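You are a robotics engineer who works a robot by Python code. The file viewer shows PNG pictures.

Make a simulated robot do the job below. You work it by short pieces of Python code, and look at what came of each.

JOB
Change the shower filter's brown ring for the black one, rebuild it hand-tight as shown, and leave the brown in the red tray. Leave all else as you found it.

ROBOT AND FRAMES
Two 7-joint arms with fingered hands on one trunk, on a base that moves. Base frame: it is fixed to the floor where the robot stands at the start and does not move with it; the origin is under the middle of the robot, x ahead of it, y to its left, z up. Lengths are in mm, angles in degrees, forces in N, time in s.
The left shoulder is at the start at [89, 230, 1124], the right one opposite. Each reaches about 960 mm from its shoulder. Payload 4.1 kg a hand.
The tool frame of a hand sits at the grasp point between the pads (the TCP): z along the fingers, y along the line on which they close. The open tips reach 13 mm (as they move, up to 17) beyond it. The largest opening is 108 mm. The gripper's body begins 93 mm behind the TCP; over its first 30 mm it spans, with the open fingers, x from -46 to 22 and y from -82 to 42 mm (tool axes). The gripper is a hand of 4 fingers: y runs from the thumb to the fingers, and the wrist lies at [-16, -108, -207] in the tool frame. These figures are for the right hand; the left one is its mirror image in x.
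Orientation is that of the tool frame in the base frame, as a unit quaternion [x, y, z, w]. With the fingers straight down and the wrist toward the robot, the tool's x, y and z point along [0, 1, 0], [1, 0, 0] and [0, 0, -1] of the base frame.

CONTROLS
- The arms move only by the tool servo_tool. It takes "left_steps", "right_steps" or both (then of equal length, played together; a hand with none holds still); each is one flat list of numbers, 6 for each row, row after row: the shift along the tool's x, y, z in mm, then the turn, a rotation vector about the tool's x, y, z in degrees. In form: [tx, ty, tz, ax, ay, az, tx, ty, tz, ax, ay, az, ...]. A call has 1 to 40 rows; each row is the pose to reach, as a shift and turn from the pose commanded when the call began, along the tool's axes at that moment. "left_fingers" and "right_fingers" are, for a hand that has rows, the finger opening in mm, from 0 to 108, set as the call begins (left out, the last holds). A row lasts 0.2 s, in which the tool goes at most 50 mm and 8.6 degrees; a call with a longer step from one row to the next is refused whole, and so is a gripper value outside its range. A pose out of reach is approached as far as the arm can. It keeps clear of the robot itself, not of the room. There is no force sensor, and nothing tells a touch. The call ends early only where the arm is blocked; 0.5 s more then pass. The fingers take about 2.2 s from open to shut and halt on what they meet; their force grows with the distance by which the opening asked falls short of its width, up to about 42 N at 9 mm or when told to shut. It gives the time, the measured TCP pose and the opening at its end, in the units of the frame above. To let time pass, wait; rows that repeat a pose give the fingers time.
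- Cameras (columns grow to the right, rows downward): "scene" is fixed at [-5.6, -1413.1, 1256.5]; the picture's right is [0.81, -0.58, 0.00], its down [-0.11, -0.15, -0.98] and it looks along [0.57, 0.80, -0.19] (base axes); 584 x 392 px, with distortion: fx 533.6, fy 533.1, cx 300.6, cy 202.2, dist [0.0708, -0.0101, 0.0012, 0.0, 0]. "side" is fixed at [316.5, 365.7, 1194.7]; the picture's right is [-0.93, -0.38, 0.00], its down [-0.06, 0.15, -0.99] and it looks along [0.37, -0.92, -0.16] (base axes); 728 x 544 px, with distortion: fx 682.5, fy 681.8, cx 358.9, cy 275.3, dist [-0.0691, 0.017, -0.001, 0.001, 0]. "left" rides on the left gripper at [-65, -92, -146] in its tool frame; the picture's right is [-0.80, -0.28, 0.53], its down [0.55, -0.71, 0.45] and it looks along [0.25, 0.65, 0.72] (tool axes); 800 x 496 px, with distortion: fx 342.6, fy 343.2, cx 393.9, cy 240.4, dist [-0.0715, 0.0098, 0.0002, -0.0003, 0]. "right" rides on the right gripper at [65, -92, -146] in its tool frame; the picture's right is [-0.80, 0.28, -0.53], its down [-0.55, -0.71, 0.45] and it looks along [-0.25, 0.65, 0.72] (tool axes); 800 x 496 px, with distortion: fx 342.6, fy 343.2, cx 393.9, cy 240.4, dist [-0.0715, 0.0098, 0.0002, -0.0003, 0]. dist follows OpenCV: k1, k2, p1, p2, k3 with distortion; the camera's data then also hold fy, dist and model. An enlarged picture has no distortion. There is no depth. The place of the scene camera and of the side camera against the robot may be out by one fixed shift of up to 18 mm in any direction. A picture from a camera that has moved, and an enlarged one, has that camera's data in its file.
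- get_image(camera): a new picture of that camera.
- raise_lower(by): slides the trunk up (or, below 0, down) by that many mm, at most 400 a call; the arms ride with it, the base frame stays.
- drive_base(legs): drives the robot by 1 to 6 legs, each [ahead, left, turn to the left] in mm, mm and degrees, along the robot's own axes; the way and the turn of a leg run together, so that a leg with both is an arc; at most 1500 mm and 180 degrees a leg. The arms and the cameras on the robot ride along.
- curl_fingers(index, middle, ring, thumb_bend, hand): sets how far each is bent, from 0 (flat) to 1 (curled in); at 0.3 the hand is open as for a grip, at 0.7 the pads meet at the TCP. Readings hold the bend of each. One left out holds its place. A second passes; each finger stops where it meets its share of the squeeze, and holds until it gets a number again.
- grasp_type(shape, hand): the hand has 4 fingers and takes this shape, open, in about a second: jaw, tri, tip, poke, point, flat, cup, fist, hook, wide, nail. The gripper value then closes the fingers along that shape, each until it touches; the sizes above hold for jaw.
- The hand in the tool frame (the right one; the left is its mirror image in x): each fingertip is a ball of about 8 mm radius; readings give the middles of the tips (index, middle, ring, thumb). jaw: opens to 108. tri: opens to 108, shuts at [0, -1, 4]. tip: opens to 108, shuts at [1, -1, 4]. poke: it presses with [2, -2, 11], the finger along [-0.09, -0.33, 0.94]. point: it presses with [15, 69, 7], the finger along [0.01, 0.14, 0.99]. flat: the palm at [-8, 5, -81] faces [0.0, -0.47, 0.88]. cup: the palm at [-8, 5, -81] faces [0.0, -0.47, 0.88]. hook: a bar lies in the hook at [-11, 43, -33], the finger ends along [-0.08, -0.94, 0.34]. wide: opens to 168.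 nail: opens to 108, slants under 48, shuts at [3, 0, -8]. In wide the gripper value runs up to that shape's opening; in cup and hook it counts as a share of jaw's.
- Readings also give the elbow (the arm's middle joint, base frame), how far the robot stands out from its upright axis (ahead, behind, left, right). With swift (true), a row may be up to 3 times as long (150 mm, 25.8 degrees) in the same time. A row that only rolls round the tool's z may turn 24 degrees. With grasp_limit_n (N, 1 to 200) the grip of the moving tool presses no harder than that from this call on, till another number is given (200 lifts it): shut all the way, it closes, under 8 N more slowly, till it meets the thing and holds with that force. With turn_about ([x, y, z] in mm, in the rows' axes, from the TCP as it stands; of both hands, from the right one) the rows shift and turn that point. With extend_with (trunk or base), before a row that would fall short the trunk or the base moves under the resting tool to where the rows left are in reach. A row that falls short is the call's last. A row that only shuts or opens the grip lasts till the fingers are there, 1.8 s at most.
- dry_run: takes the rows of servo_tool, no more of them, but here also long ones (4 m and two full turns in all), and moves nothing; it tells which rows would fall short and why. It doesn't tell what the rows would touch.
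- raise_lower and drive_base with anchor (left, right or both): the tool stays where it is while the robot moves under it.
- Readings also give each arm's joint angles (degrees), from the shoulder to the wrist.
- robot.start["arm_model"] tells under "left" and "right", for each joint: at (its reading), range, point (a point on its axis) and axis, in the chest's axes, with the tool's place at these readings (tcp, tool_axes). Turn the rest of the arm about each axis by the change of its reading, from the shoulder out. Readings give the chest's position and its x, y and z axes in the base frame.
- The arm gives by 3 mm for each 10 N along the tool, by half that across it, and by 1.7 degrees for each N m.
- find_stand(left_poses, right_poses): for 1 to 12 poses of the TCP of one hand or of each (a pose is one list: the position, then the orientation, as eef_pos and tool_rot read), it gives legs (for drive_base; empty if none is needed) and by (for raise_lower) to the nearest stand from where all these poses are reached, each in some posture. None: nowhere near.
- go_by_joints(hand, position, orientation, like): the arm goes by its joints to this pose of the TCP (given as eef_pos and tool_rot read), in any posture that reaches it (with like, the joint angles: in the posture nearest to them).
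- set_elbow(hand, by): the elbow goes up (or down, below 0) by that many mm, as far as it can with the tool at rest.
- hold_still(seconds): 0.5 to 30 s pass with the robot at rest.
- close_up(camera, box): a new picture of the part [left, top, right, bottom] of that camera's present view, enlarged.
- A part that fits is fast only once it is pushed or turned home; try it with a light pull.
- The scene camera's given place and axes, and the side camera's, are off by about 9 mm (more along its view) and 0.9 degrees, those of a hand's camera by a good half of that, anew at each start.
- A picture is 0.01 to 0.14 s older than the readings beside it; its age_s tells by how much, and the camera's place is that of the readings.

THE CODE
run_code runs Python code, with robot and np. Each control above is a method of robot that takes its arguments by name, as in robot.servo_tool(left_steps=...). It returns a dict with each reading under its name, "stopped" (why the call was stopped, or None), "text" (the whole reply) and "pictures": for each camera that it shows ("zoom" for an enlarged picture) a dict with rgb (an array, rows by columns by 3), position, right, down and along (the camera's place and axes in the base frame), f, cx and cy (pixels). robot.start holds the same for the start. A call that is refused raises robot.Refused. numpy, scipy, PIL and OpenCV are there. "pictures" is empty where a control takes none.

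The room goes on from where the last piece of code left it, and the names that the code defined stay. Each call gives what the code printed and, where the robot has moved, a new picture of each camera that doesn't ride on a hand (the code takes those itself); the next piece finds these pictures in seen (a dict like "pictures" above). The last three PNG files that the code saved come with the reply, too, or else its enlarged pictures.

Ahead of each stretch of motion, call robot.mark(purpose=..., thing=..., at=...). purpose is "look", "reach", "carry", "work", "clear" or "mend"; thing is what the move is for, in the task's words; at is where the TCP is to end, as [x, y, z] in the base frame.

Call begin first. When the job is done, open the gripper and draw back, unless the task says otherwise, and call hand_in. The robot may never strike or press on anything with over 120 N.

Request:
begin()

```text
The code runs in /workdir/runs/start0.
t: 0.0
left_eef_pos: [689.1, -62.5, 1145.9]
left_tool_rot: [0.707, 0.707, 0.001, -0.001]
left_grip_width: 107.5
left_shape: jaw
left_bend: [0.3, 0.3, 0.3, 0.3]
left_fingertips: [[-9.4, 61.2, 4.0], [10.2, 61.0, 3.6], [27.8, 63.0, 0.0], [6.9, -60.2, 1.6]]
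left_joint angles: [118.0, 32.8, -83.5, 63.6, -91.2, 78.7, -122.9]
left_elbow: [420.6, 249.0, 1314.9]
right_eef_pos: [368.1, -564.7, 1074.8]
right_tool_rot: [0.707, 0.707, -0.001, 0.0]
right_grip_width: 107.7
right_shape: jaw
right_bend: [0.3, 0.3, 0.3, 0.3]
right_fingertips: [[9.2, 60.7, 3.8], [-9.6, 61.9, 4.3], [-27.9, 62.2, -0.6], [-7.1, -61.7, 1.1]]
right_joint angles: [-21.7, 77.4, 65.2, 127.8, 93.0, -97.4, 22.8]
right_elbow: [11.2, -617.8, 1044.9]
trunk travel left (down, up): [-600.0, 340.0]
robot x, y, heading: [3.4, -1.5, 0.0]
stands out: [772.0, 289.0, 320.0, 685.0]
chest position: [3.7, -1.9, 1093.8]
chest axes: [[1.0, 0.0, -0.0031], [0.0, 1.0, 0.0023], [0.0031, -0.0023, 1.0]]
at 0 s; pictures: scene, side
```

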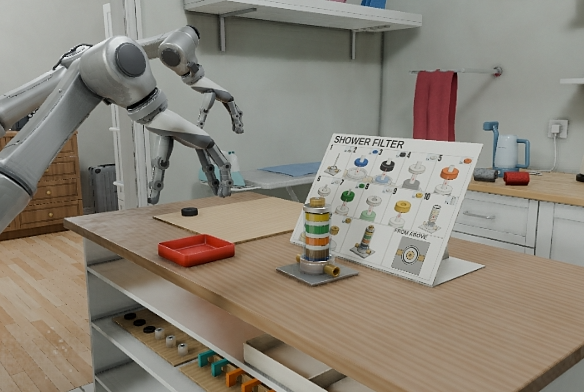

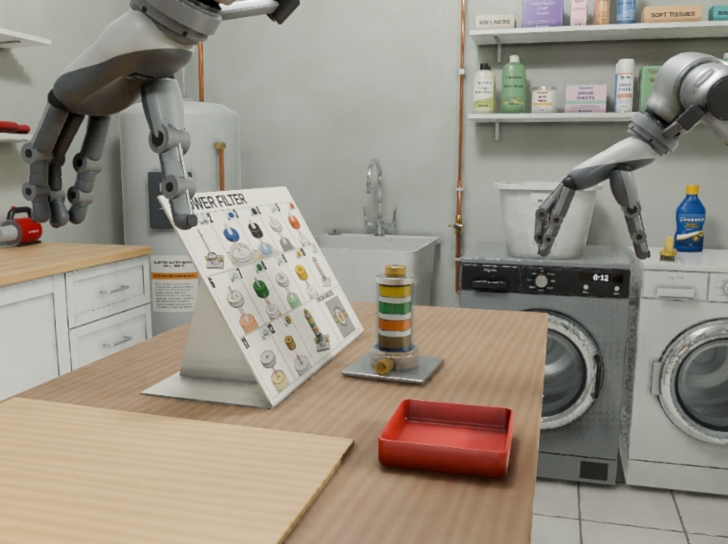

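```python
from PIL import Image
import cv2
def save(p,name):
    Image.fromarray(p['rgb']).save(name)
r=robot.close_up(camera='scene',box=[290,125,490,290]); save(r['pictures']['zoom'],'a.png'); print(r['text'])
r=robot.close_up(camera='scene',box=[270,185,370,295]); save(r['pictures']['zoom'],'b.png')
r=robot.close_up(camera='side',box=[330,250,460,390]); save(r['pictures']['zoom'],'c.png')
print(robot.start.keys())
print(robot.start['arm_model'])
```

```text
2.37 times; it has an f, cx and cy of its own
dict_keys(['stopped', 'text', 't', 'left_eef_pos', 'left_tool_rot', 'left_grip_width', 'left_shape', 'left_bend', 'left_fingertips', 'left_joint angles', 'left_elbow', 'right_eef_pos', 'right_tool_rot', 'right_grip_width', 'right_shape', 'right_bend', 'right_fingertips', 'right_joint angles', 'right_elbow', 'trunk travel left (down, up)', 'robot x, y, heading', 'stands out', 'chest position', 'chest axes', 'pictures', 'arm_model'])
{'left': {'at': [117.97, 32.82, -83.55, 63.57, -91.23, 78.71, -122.89], 'range': [[-66.0, 170.0], [-23.0, 147.0], [-147.0, 147.0], [2.0, 144.0], [-164.0, 164.0], [-115.0, 115.0], [-172.0, 172.0]], 'point': [[66.6, 168.2, 0.1], [85.8, 232.4, 30.5], [183.3, 246.8, 89.5], [416.6, 249.4, 225.0], [495.3, 179.8, 258.4], [573.6, -40.4, 263.6], [606.9, -40.6, 219.8]], 'axis': [[0.0009, -0.956, -0.2933], [-0.4715, -0.2591, 0.8429], [-0.849, -0.1251, -0.5134], [0.4953, 0.1498, -0.8557], [-0.5425, 0.8227, -0.1701], [0.6677, 0.5451, 0.507], [-0.6061, 0.0026, 0.7954]], 'slides': [False, False, False, False, False, False, False], 'tcp': [683.0, -57.3, 57.2], 'tool_axes': [[-0.0004, 1.0, -0.0036], [1.0, 0.0004, 0.0054], [0.0054, -0.0036, -1.0]]}, 'right': {'at': [-21.68, 77.35, 65.16, 127.79, 93.02, -97.43, 22.8], 'range': [[-66.0, 170.0], [-23.0, 147.0],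 [-147.0, 147.0], [2.0, 144.0], [-164.0, 164.0], [-115.0, 115.0], [-172.0, 172.0]], 'point': [[66.6, -163.1, 0.9], [58.6, -236.3, 2.5], [37.6, -347.2, -18.6], [9.9, -614.2, -46.1], [87.0, -602.4, 31.8], [252.8, -575.7, 194.4], [286.1, -575.8, 150.6]], 'axis': [[-0.0009, -0.9547, 0.2977], [-0.9303, 0.11, 0.3498], [-0.1832, -0.9658, -0.1836], [-0.7108, 0.0011, 0.7034], [0.6489, 0.3867, 0.6552], [0.3083, -0.921, 0.2382], [0.6058, -0.003, -0.7956]], 'slides': [False, False, False, False, False, False, False], 'tcp': [362.0, -560.2, -12.1], 'tool_axes': [[0.0, 1.0, -0.0038], [1.0, 0.0, 0.005], [0.005, -0.0038, -1.0]]}}
at 0 s; pictures: a.png, b.png, c.png
```

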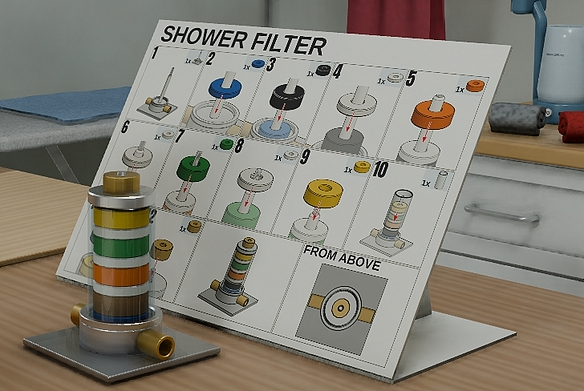

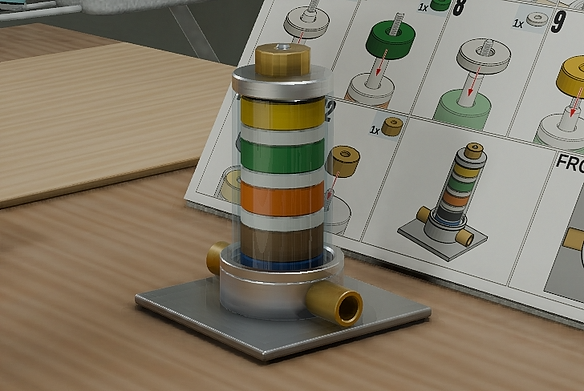

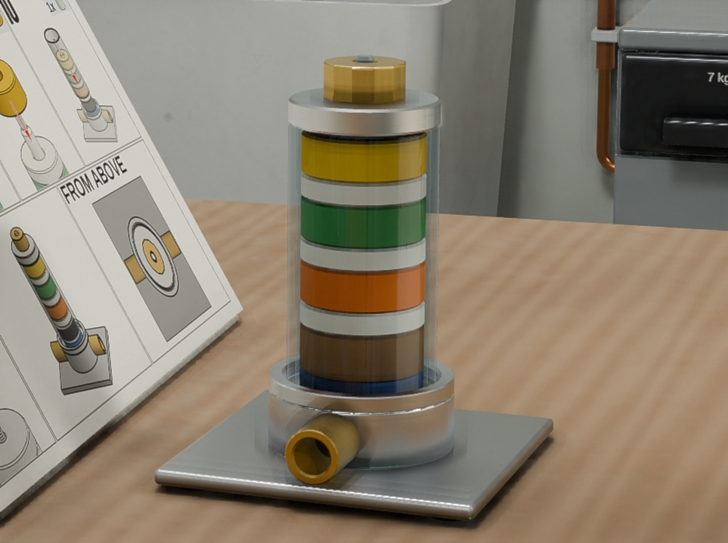

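```python
def zoom(cam,box,name,scale=1):
    r=robot.close_up(camera=cam,box=box); p=r['pictures']['zoom']
    im=Image.fromarray(p['rgb'])
    if scale!=1: im=im.resize((int(im.width*scale),int(im.height*scale)),Image.LANCZOS)
    im.save(name); return p
p=zoom('scene',[310,140,407,205],'a.png',2)
p=zoom('scene',[380,145,477,210],'b.png',2)
p=zoom('side',[185,270,345,400],'c.png',1.6)
```

```text
at 0 s; pictures: a.png, b.png, c.png
```

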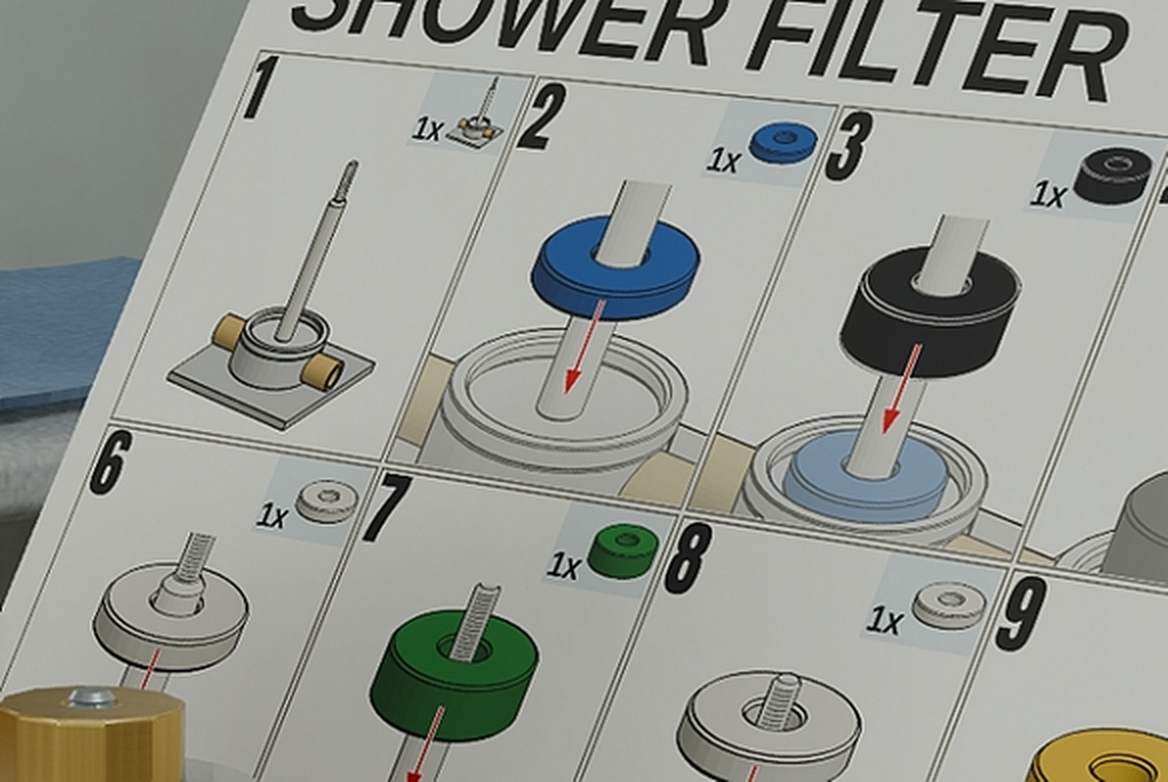

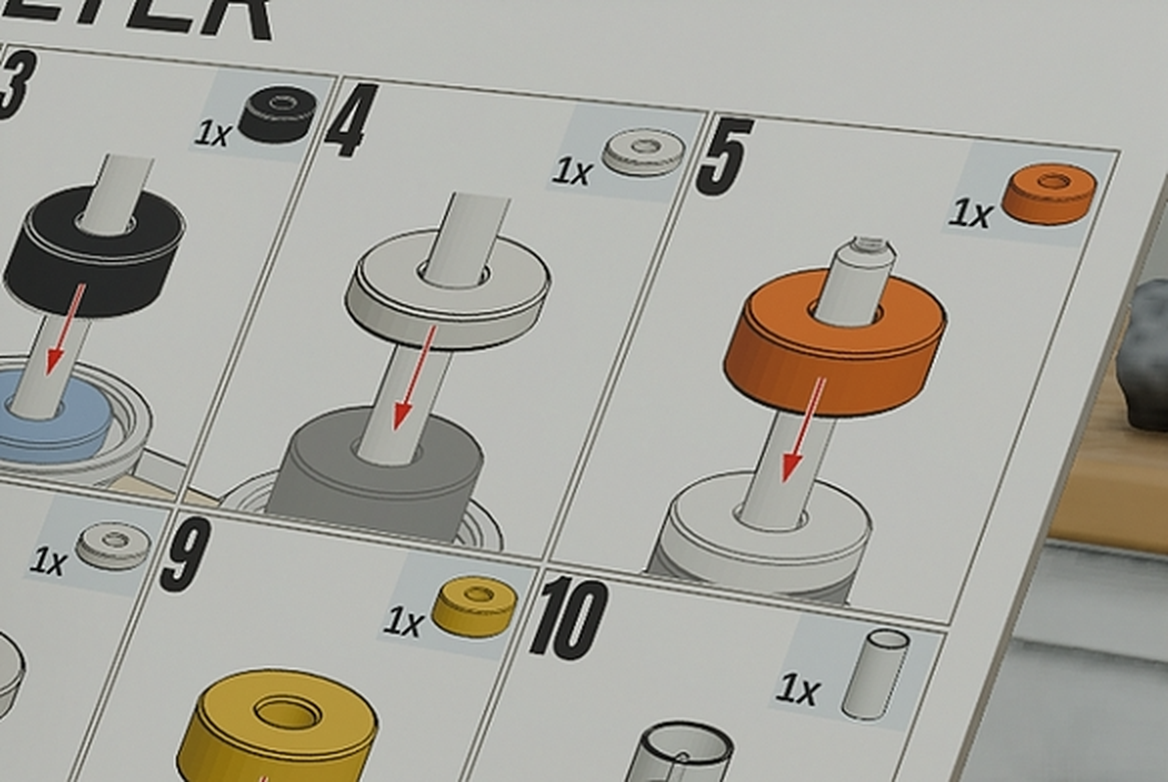

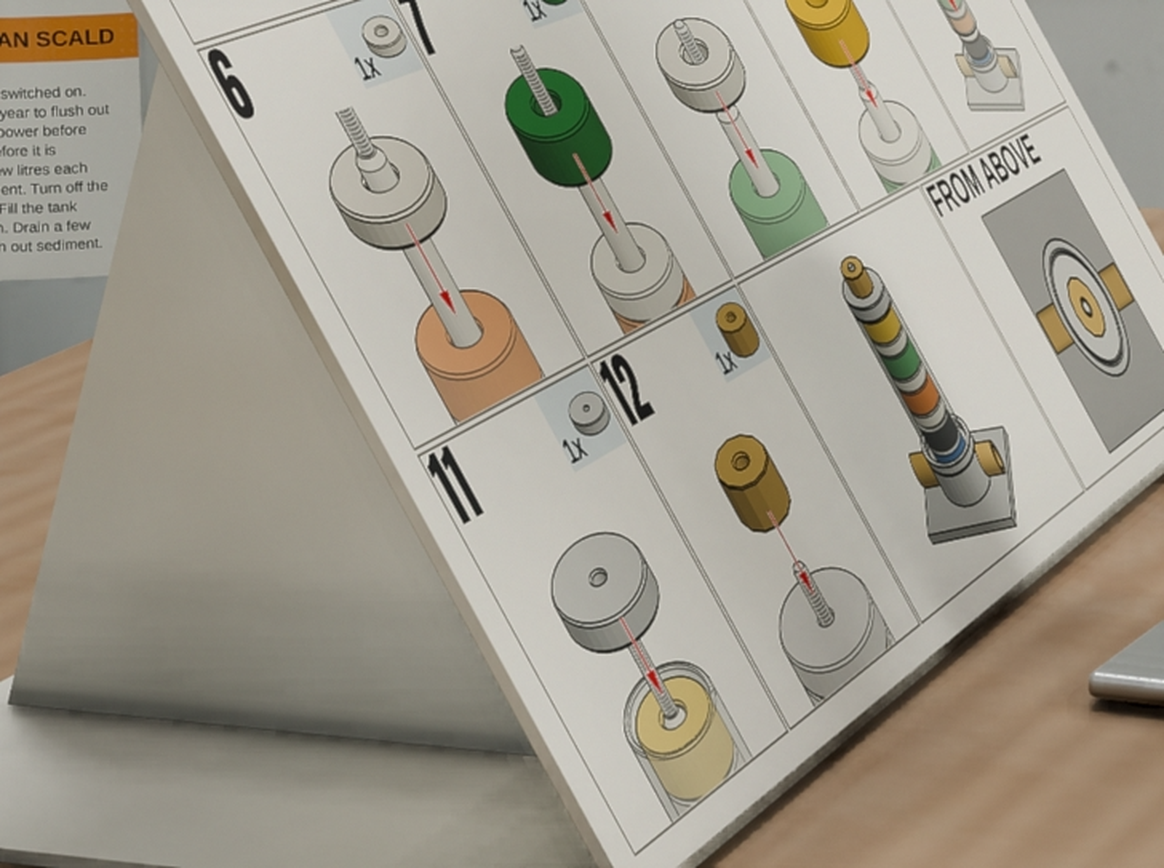

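```python
p=zoom('scene',[310,175,407,240],'a.png',2)
p=zoom('scene',[345,210,442,275],'b.png',2)
p=zoom('scene',[145,180,242,245],'c.png',2)
```

```text
at 0 s; pictures: a.png, b.png, c.png
```

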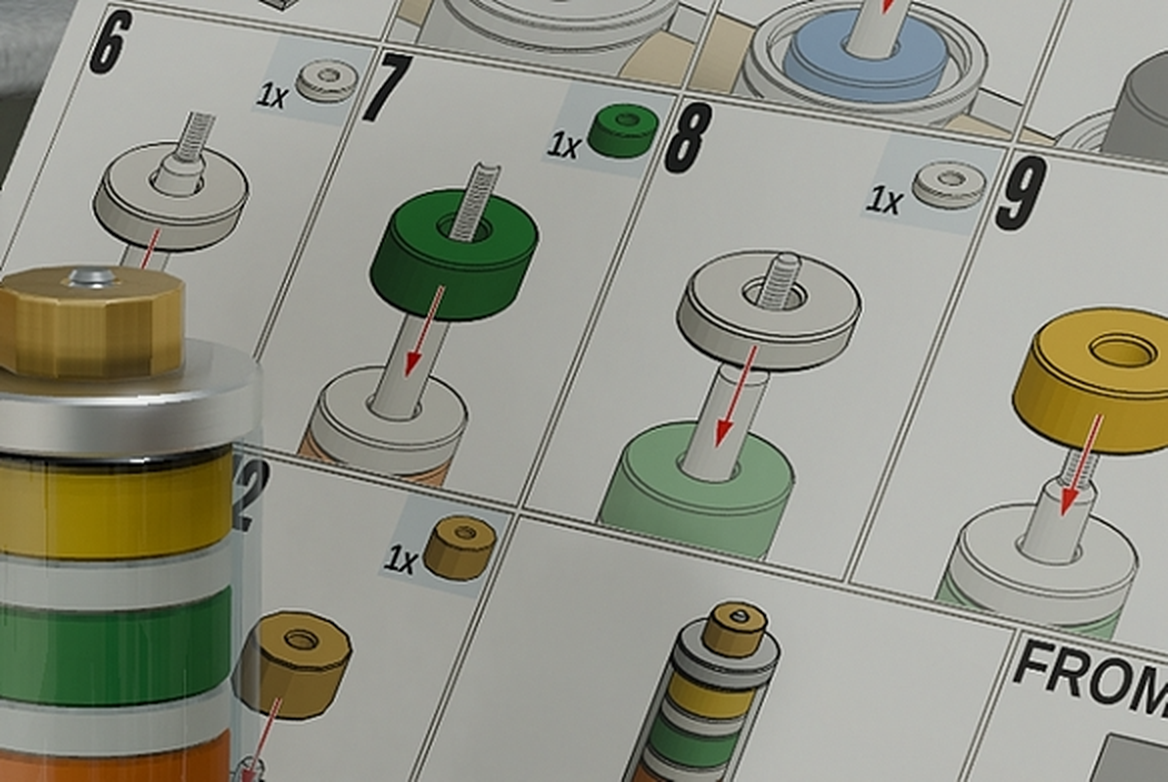

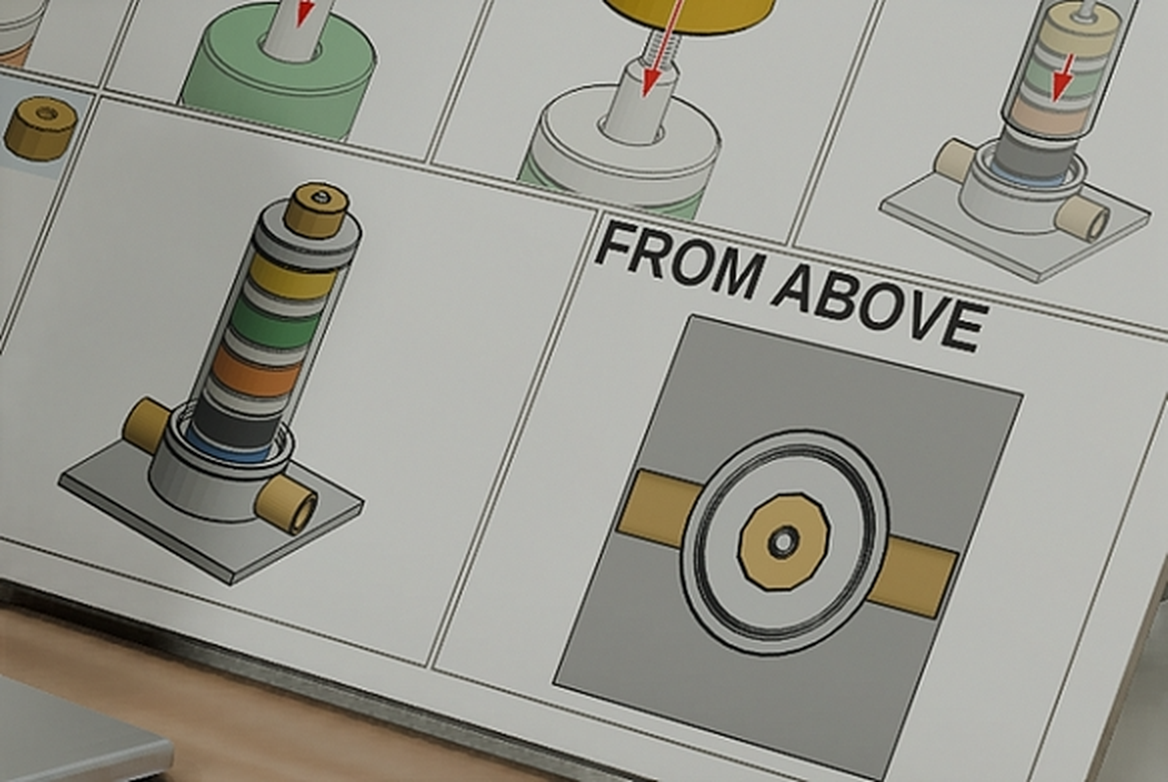

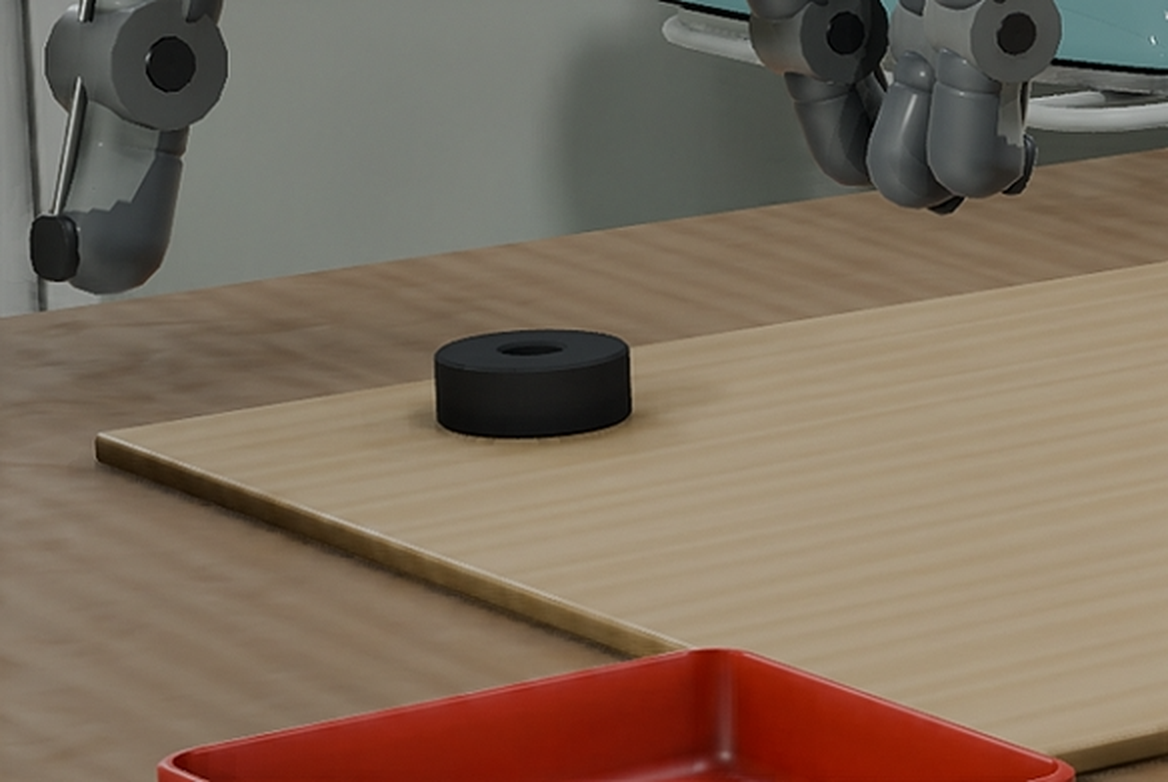

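```python
rl=robot.get_image(camera='left'); rr=robot.get_image(camera='right')
L0=rl['pictures']['left']; R0=rr['pictures']['right']
save(L0,'a.png'); save(R0,'b.png')
for p in (L0,R0,robot.start['pictures']['scene'],robot.start['pictures']['side']):
    print({k:v for k,v in p.items() if k!='rgb'})
print(rl['text'])
```

```text
{'position': array([ 598.2, -129.3, 1292.5]), 'right': array([-0.2828, -0.7966, -0.5343]), 'down': array([-0.7071,  0.5495, -0.445 ]), 'along': array([ 0.6482,  0.2519, -0.7187]), 'f': 342.6, 'cx': 393.9, 'cy': 240.4, 'fy': 343.2, 'dist': array([-0.0715,  0.0098,  0.0002, -0.0003,  0.    ]), 'model': 'radial', 'age_s': 0.015}
{'position': array([ 277.6, -501.6, 1221.8]), 'right': array([ 0.2824, -0.799 ,  0.5309]), 'down': array([-0.7058, -0.5479, -0.4491]), 'along': array([ 0.6497, -0.2479, -0.7187]), 'f': 342.6, 'cx': 393.9, 'cy': 240.4, 'fy': 343.2, 'dist': array([-0.0715,  0.0098,  0.0002, -0.0003,  0.    ]), 'model': 'radial', 'age_s': 0.03}
{'position': array([   -5.6, -1413.1,  1256.5]), 'right': array([ 0.8128, -0.5826,  0.    ]), 'down': array([-0.1094, -0.1527, -0.9822]), 'along': array([ 0.5722,  0.7983, -0.1879]), 'f': 533.6, 'cx': 300.6, 'cy': 202.2, 'fy': 533.1, 'dist': array([ 0.0708, -0.0101,  0.0012,  0.    ,  0.    ]), 'model': 'radial', 'age_s': 0.074}
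{'position': array([ 316.5,  365.7, 1194.7]), 'right': array([-0.9269, -0.3752,  0.    ]), 'down': array([-0.0599,  0.148 , -0.9872]), 'along': array([ 0.3704, -0.915 , -0.1597]), 'f': 682.5, 'cx': 358.9, 'cy': 275.3, 'fy': 681.8, 'dist': array([-0.0691,  0.017 , -0.001 ,  0.001 ,  0.    ]), 'model': 'radial', 'age_s': 0.069}
taken
at 0 s; pictures: a.png, b.png
```

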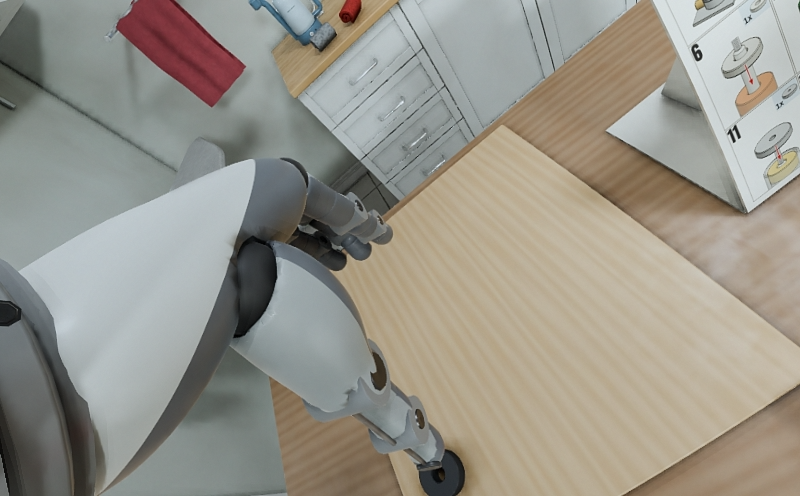

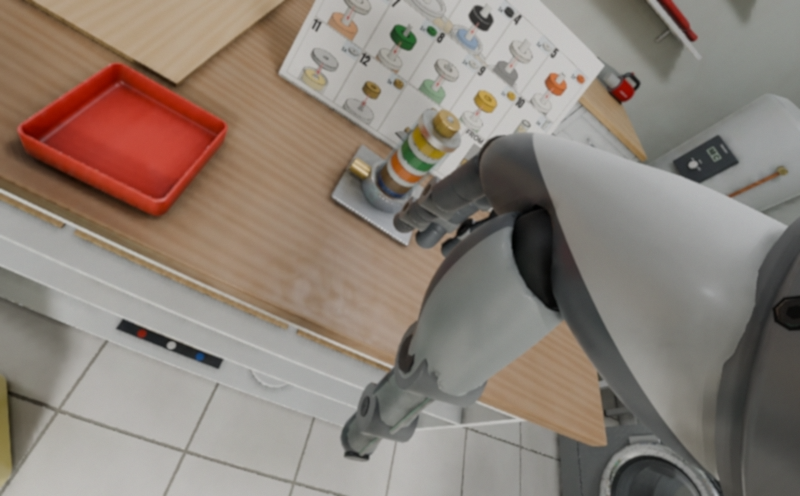

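```python
from scipy.spatial.transform import Rotation as Rot
from scipy.optimize import least_squares
np.set_printoptions(precision=2,suppress=True,linewidth=160)
def camR(p): return np.array([p['right'],p['down'],p['along']],float)
def ray(p,uv):
    f=p['f']; fy=p.get('fy',f)
    K=np.array([[f,0,p['cx']],[0,fy,p['cy']],[0,0,1.]])
    d=np.array(p.get('dist',np.zeros(5)),float)
    xy=cv2.undistortPoints(np.array([[uv]],float),K,d).ravel()
    v=camR(p).T@np.array([xy[0],xy[1],1.]); return np.array(p['position'],float),v/np.linalg.norm(v)
def proj(p,X):
    X=np.atleast_2d(np.array(X,float))
    c=(camR(p)@(X-np.array(p['position'])).T).T
    x=c[:,0]/c[:,2]; y=c[:,1]/c[:,2]
    k1,k2,p1,p2,k3=p.get('dist',np.zeros(5))
    r2=x*x+y*y; s=1+k1*r2+k2*r2*r2+k3*r2**3
    xd=x*s+2*p1*x*y+p2*(r2+2*x*x); yd=y*s+p1*(r2+2*y*y)+2*p2*x*y
    o=np.stack([p['f']*xd+p['cx'],p.get('fy',p['f'])*yd+p['cy']],1)
    return o
def tri(obs):
    A=np.zeros((3,3)); b=np.zeros(3)
    rs=[ray(p,uv) for p,uv in obs]
    for o,v in rs:
        M=np.eye(3)-np.outer(v,v); A+=M; b+=M@o
    X=np.linalg.solve(A,b)
    return X,np.array([np.linalg.norm(np.cross(X-o,v)) for o,v in rs])
def onz(p,uv,z):
    o,v=ray(p,uv); return o+v*(z-o[2])/v[2]
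S0=robot.start['pictures']['scene']; D0=robot.start['pictures']['side']
zS=zoom('scene',[250,190,385,290],'a.png',2)
zD=zoom('side',[330,255,460,390],'b.png',2)
zR=zoom('right',[310,95,510,255],'c.png',1.5)
for p in (zS,zD,zR): print({k:v for k,v in p.items() if k!='rgb'},p['rgb'].shape)
```

```text
{'position': array([   -5.6, -1413.1,  1256.5]), 'right': array([ 0.81, -0.58,  0.  ]), 'down': array([-0.11, -0.15, -0.98]), 'along': array([ 0.57,  0.8 , -0.19]), 'f': 2090.7, 'cx': 225.9, 'cy': 47.9, 'age_s': 0.074} (391, 584, 3)
{'position': array([ 316.5,  365.7, 1194.7]), 'right': array([-0.93, -0.38,  0.  ]), 'down': array([-0.06,  0.15, -0.99]), 'along': array([ 0.37, -0.92, -0.16]), 'f': 2731.8, 'cx': 218.9, 'cy': 81.3, 'age_s': 0.069} (543, 728, 3)
{'position': array([ 277.6, -501.6, 1221.8]), 'right': array([ 0.28, -0.8 ,  0.53]), 'down': array([-0.71, -0.55, -0.45]), 'along': array([ 0.65, -0.25, -0.72]), 'f': 1048.9, 'cx': 348.8, 'cy': 454.1, 'age_s': 0.03} (499, 800, 3)
at 0 s; pictures: a.png, b.png, c.png
```

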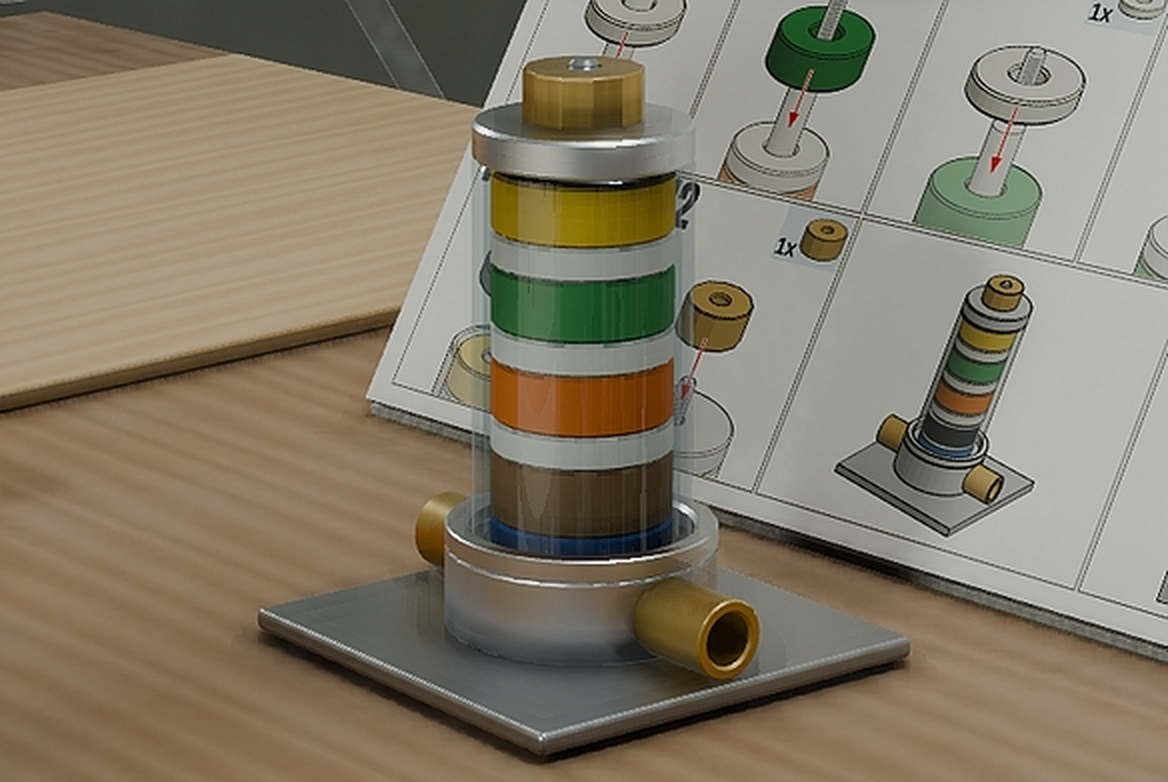

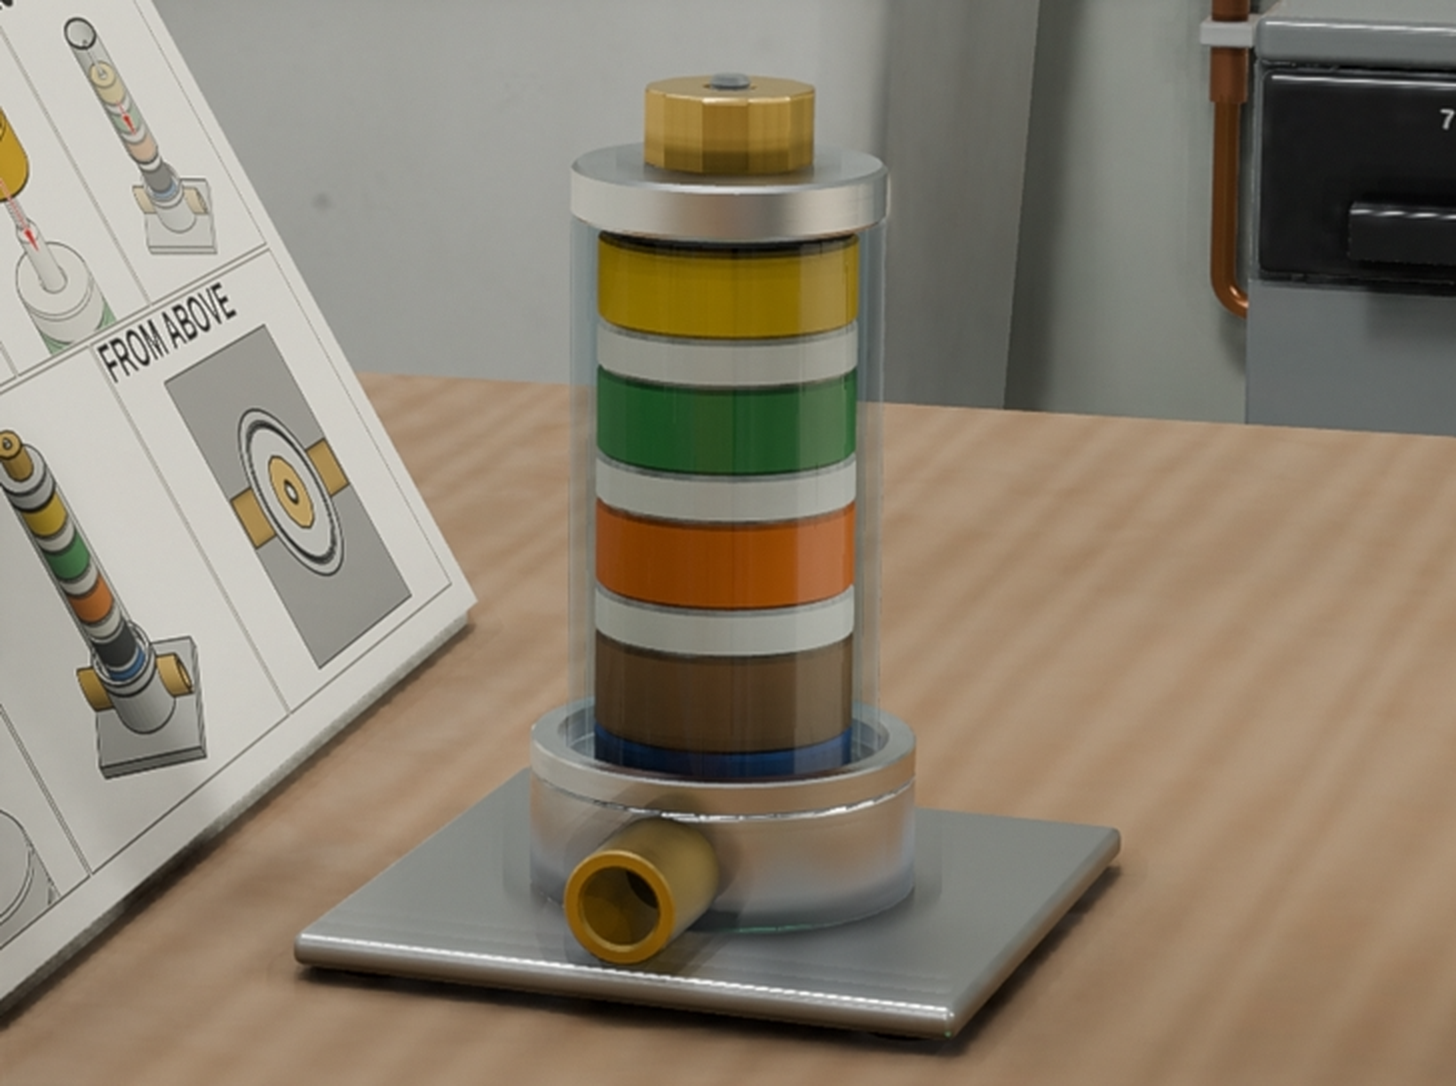

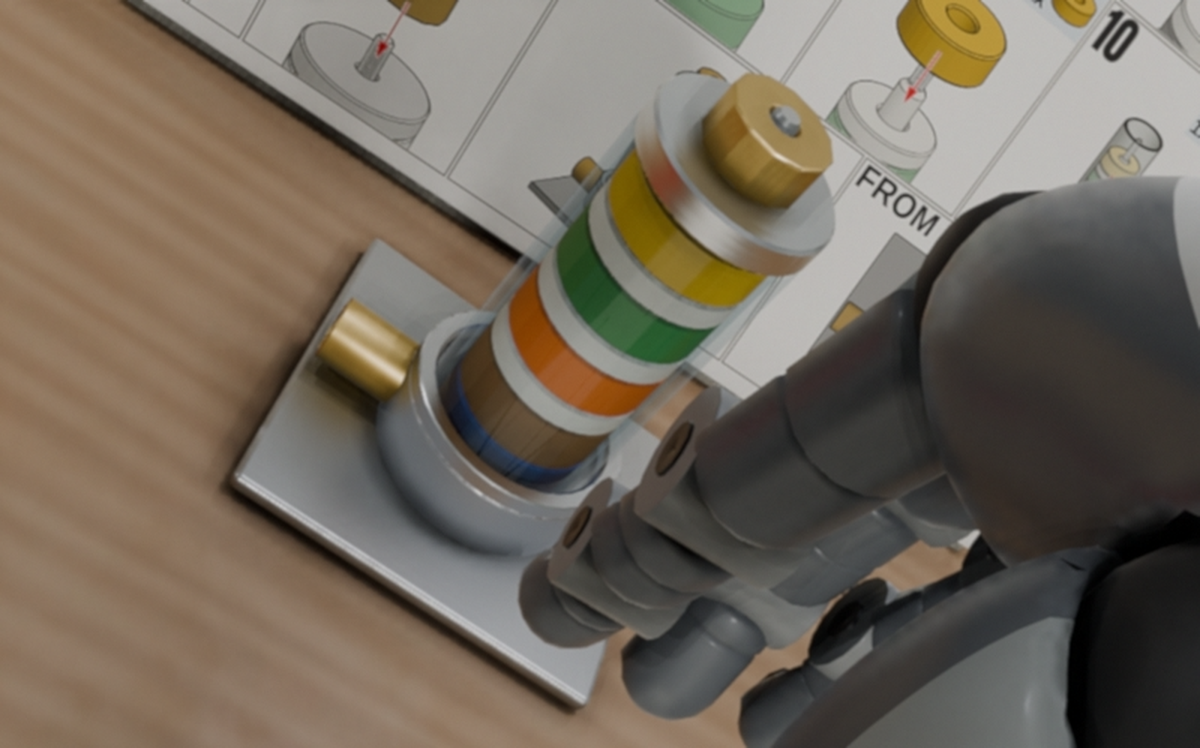

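```python
def us(u,v,s): return ((u+.5)/s-.5,(v+.5)/s-.5)
feat={
'rodtop':[(zS,us(583,60,2)),(zD,us(731,76,2)),(zR,us(788,119,1.5))],
'pl_near_left':[(zS,us(260,611,2)),(zD,us(953,1012,2)),(zR,us(237,474,1.5))],
'pl_near_right':[(zS,us(543,735,2)),(zD,us(1119,829,2)),(zR,us(585,700,1.5))],
'pl_far_left':[(zD,us(298,934,2)),(zR,us(378,240,1.5))],
'board_nr':[(D0,(354,440)),(R0,(177,81)),],
'board_fr':[(D0,(17,397.5)),(L0,(502,125)),(S0,(275.5,197.5))],
'card_bl':[(D0,(273,406)),(L0,(748,211)),(R0,(279,73)),(zS,us(367,398,2))],
'card_br':[(zD,us(476,602,2)),(S0,(433,284))],
'card_tl':[(D0,(160,197)),(S0,(333,133))],
'card_tr':[(D0,(285,187)),(S0,(483,144)),(R0,(604,66))],
'tray_nl':[(D0,(510,450)),(R0,(18,129)),(S0,(158,244))],
'tray_fl':[(D0,(379,436)),(R0,(117,63)),(S0,(205,234))],
'tray_fr':[(D0,(404,400)),(R0,(228,125)),(S0,(235,244))],
'tray_nr':[(D0,(513,408)),(R0,(158,205)),(S0,(186,256))],
'black':[(S0,(189.3,208.6)),(L0,(442,474))],
}
for k,o in feat.items(): print(k,*tri(o))
```

```text
rodtop [ 636.79 -570.72 1053.45] [10.09  2.67  8.14]
pl_near_left [ 574.73 -511.87  903.49] [8.13 4.82 5.18]
pl_near_right [ 578.51 -630.99  903.29] [7.58 4.22 4.11]
pl_far_left [ 697.91 -511.96  896.28] [2.21 2.21]
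board_nr [ 587.84 -291.35  894.81] [0.72 0.72]
board_fr [ 868.26 -143.08  987.57] [45.63 69.75 45.44]
card_bl [ 721.69 -348.2   899.43] [ 2.24  5.47 10.29 12.4 ]
card_br [ 767.67 -764.11  903.2 ] [7.32 7.32]
card_tl [ 870.12 -333.96 1164.46] [8.63 8.63]
card_tr [ 915.26 -750.18 1157.73] [ 2.65 11.5   8.92]
tray_nl [ 416.3  -271.15  926.48] [6.54 5.34 8.93]
tray_fl [ 541.   -253.36  925.67] [ 5.09  9.5  10.7 ]
tray_fr [ 555.69 -373.78  924.82] [ 6.05  7.54 10.65]
tray_nr [ 430.13 -389.68  925.4 ] [5.19 5.47 7.84]
black [631.28  37.24 940.71] [1.56 1.56]
at 0 s; pictures: none, as the robot has not moved
```

```python
from PIL import ImageDraw
def montage(items,name,cell=360,cols=4):
    # items: list of (cam,(u,v),halfwidth) ; returns zoom pics and draws a predicted cross
    out=[];rows=(len(items)+cols-1)//cols
    M=Image.new('RGB',(cell*cols,cell*rows))
    for i,(p,uv,hw) in enumerate(items):
        s=cell/(2*hw)
        A=np.array([[s,0,cell/2-uv[0]*s],[0,s,cell/2-uv[1]*s]])
        im=cv2.warpAffine(p['rgb'],A,(cell,cell),flags=cv2.INTER_CUBIC)
        im=Image.fromarray(im); d=ImageDraw.Draw(im); c=cell/2
        for a,b in (((c-14,c),(c-4,c)),((c+4,c),(c+14,c)),((c,c-14),(c,c-4)),((c,c+4),(c,c+14))): d.line([a,b],fill=(255,0,255))
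        d.text((4,4),str(i),fill=(255,255,0))
        M.paste(im,((i%cols)*cell,(i//cols)*cell))
    M.save(name)
cS=zoom('scene',[270,120,510,300],'a.png',2.4)
cD=zoom('side',[135,175,375,420],'b.png',2)
cR=zoom('right',[265,0,625,200],'c.png',1.8)
cL=robot.close_up(camera='left',box=[590,0,800,230])['pictures']['zoom']
```

```text
at 0 s; pictures: a.png, b.png, c.png
```

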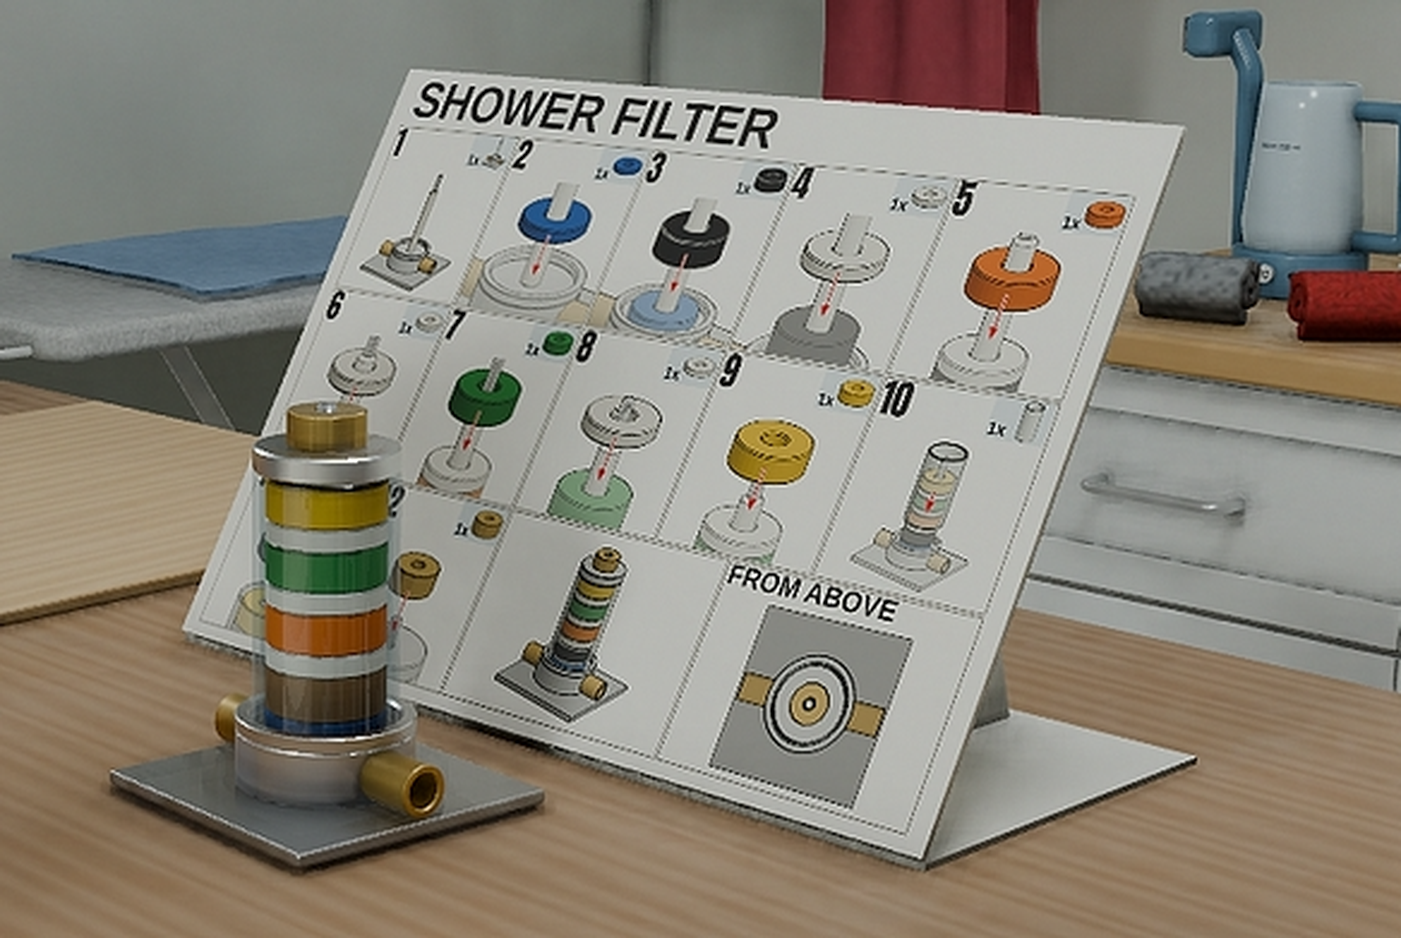

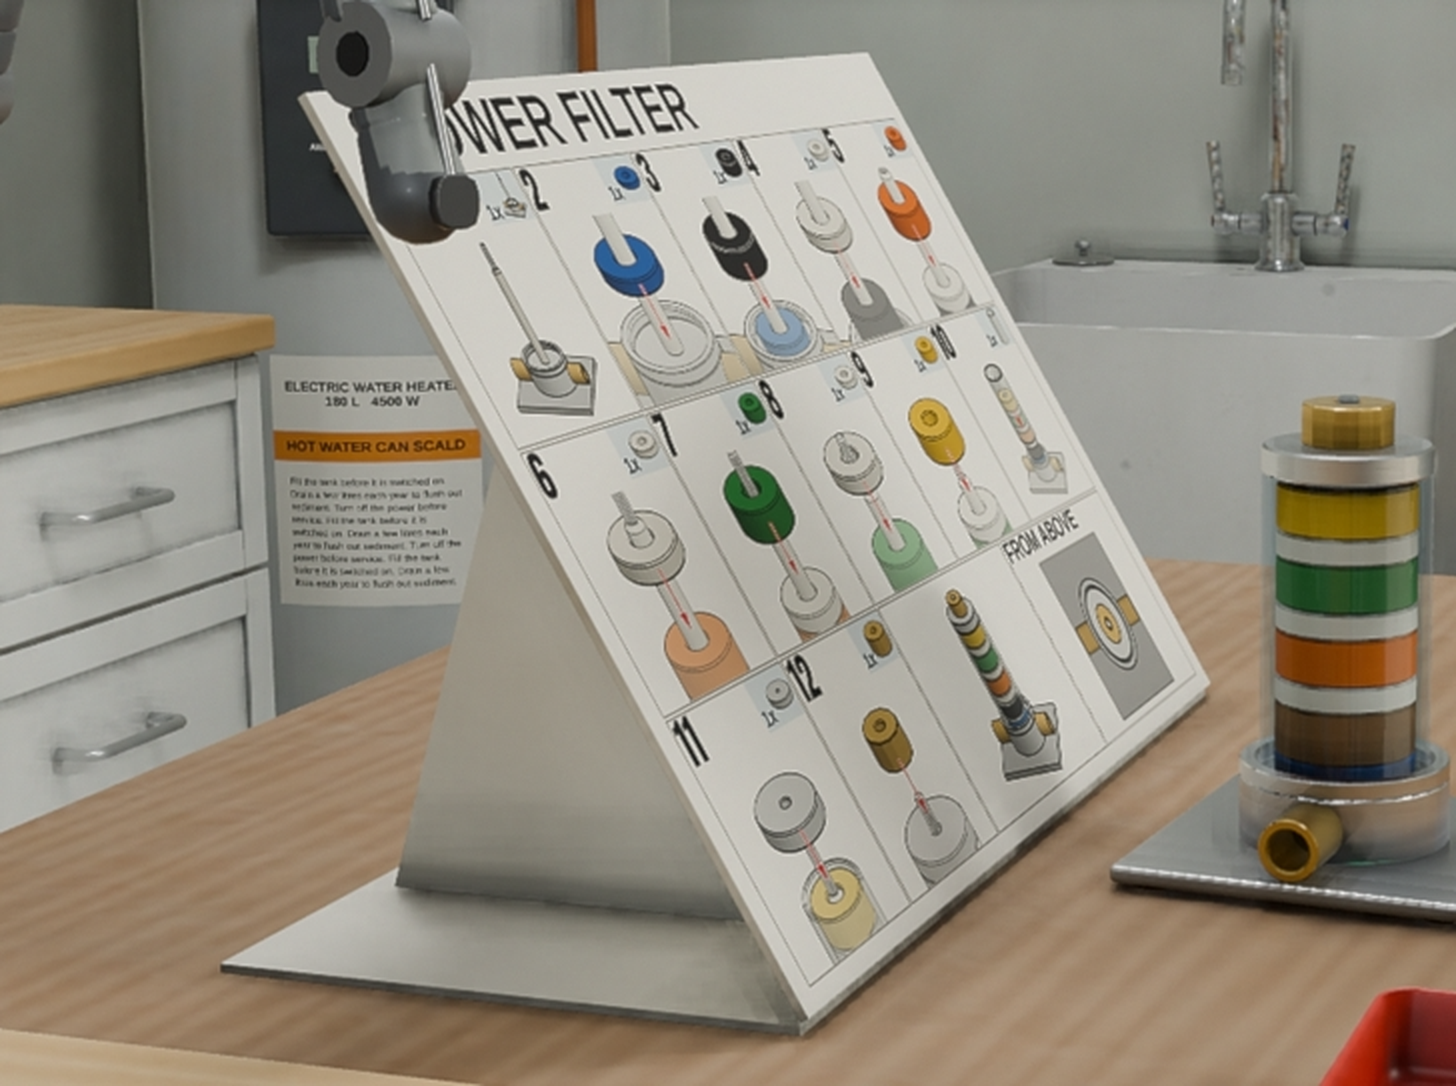

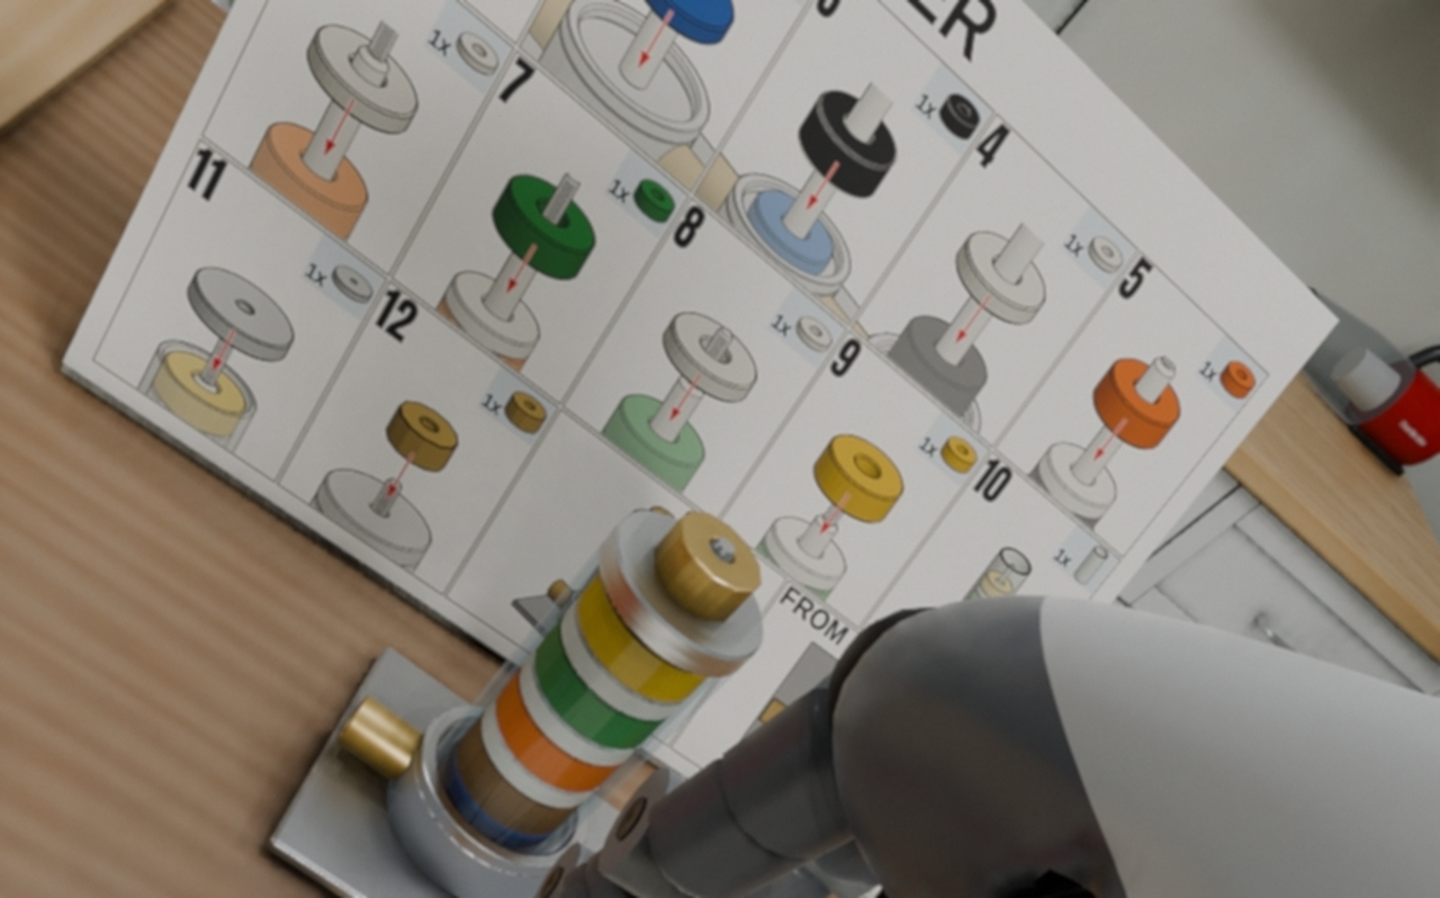

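```python
tS=zoom('scene',[55,185,295,285],'a.png',2.4)
tD=zoom('side',[320,370,560,500],'b.png',2)
tR=zoom('right',[0,30,260,230],'c.png',1.6)
```

```text
at 0 s; pictures: a.png, b.png, c.png
```

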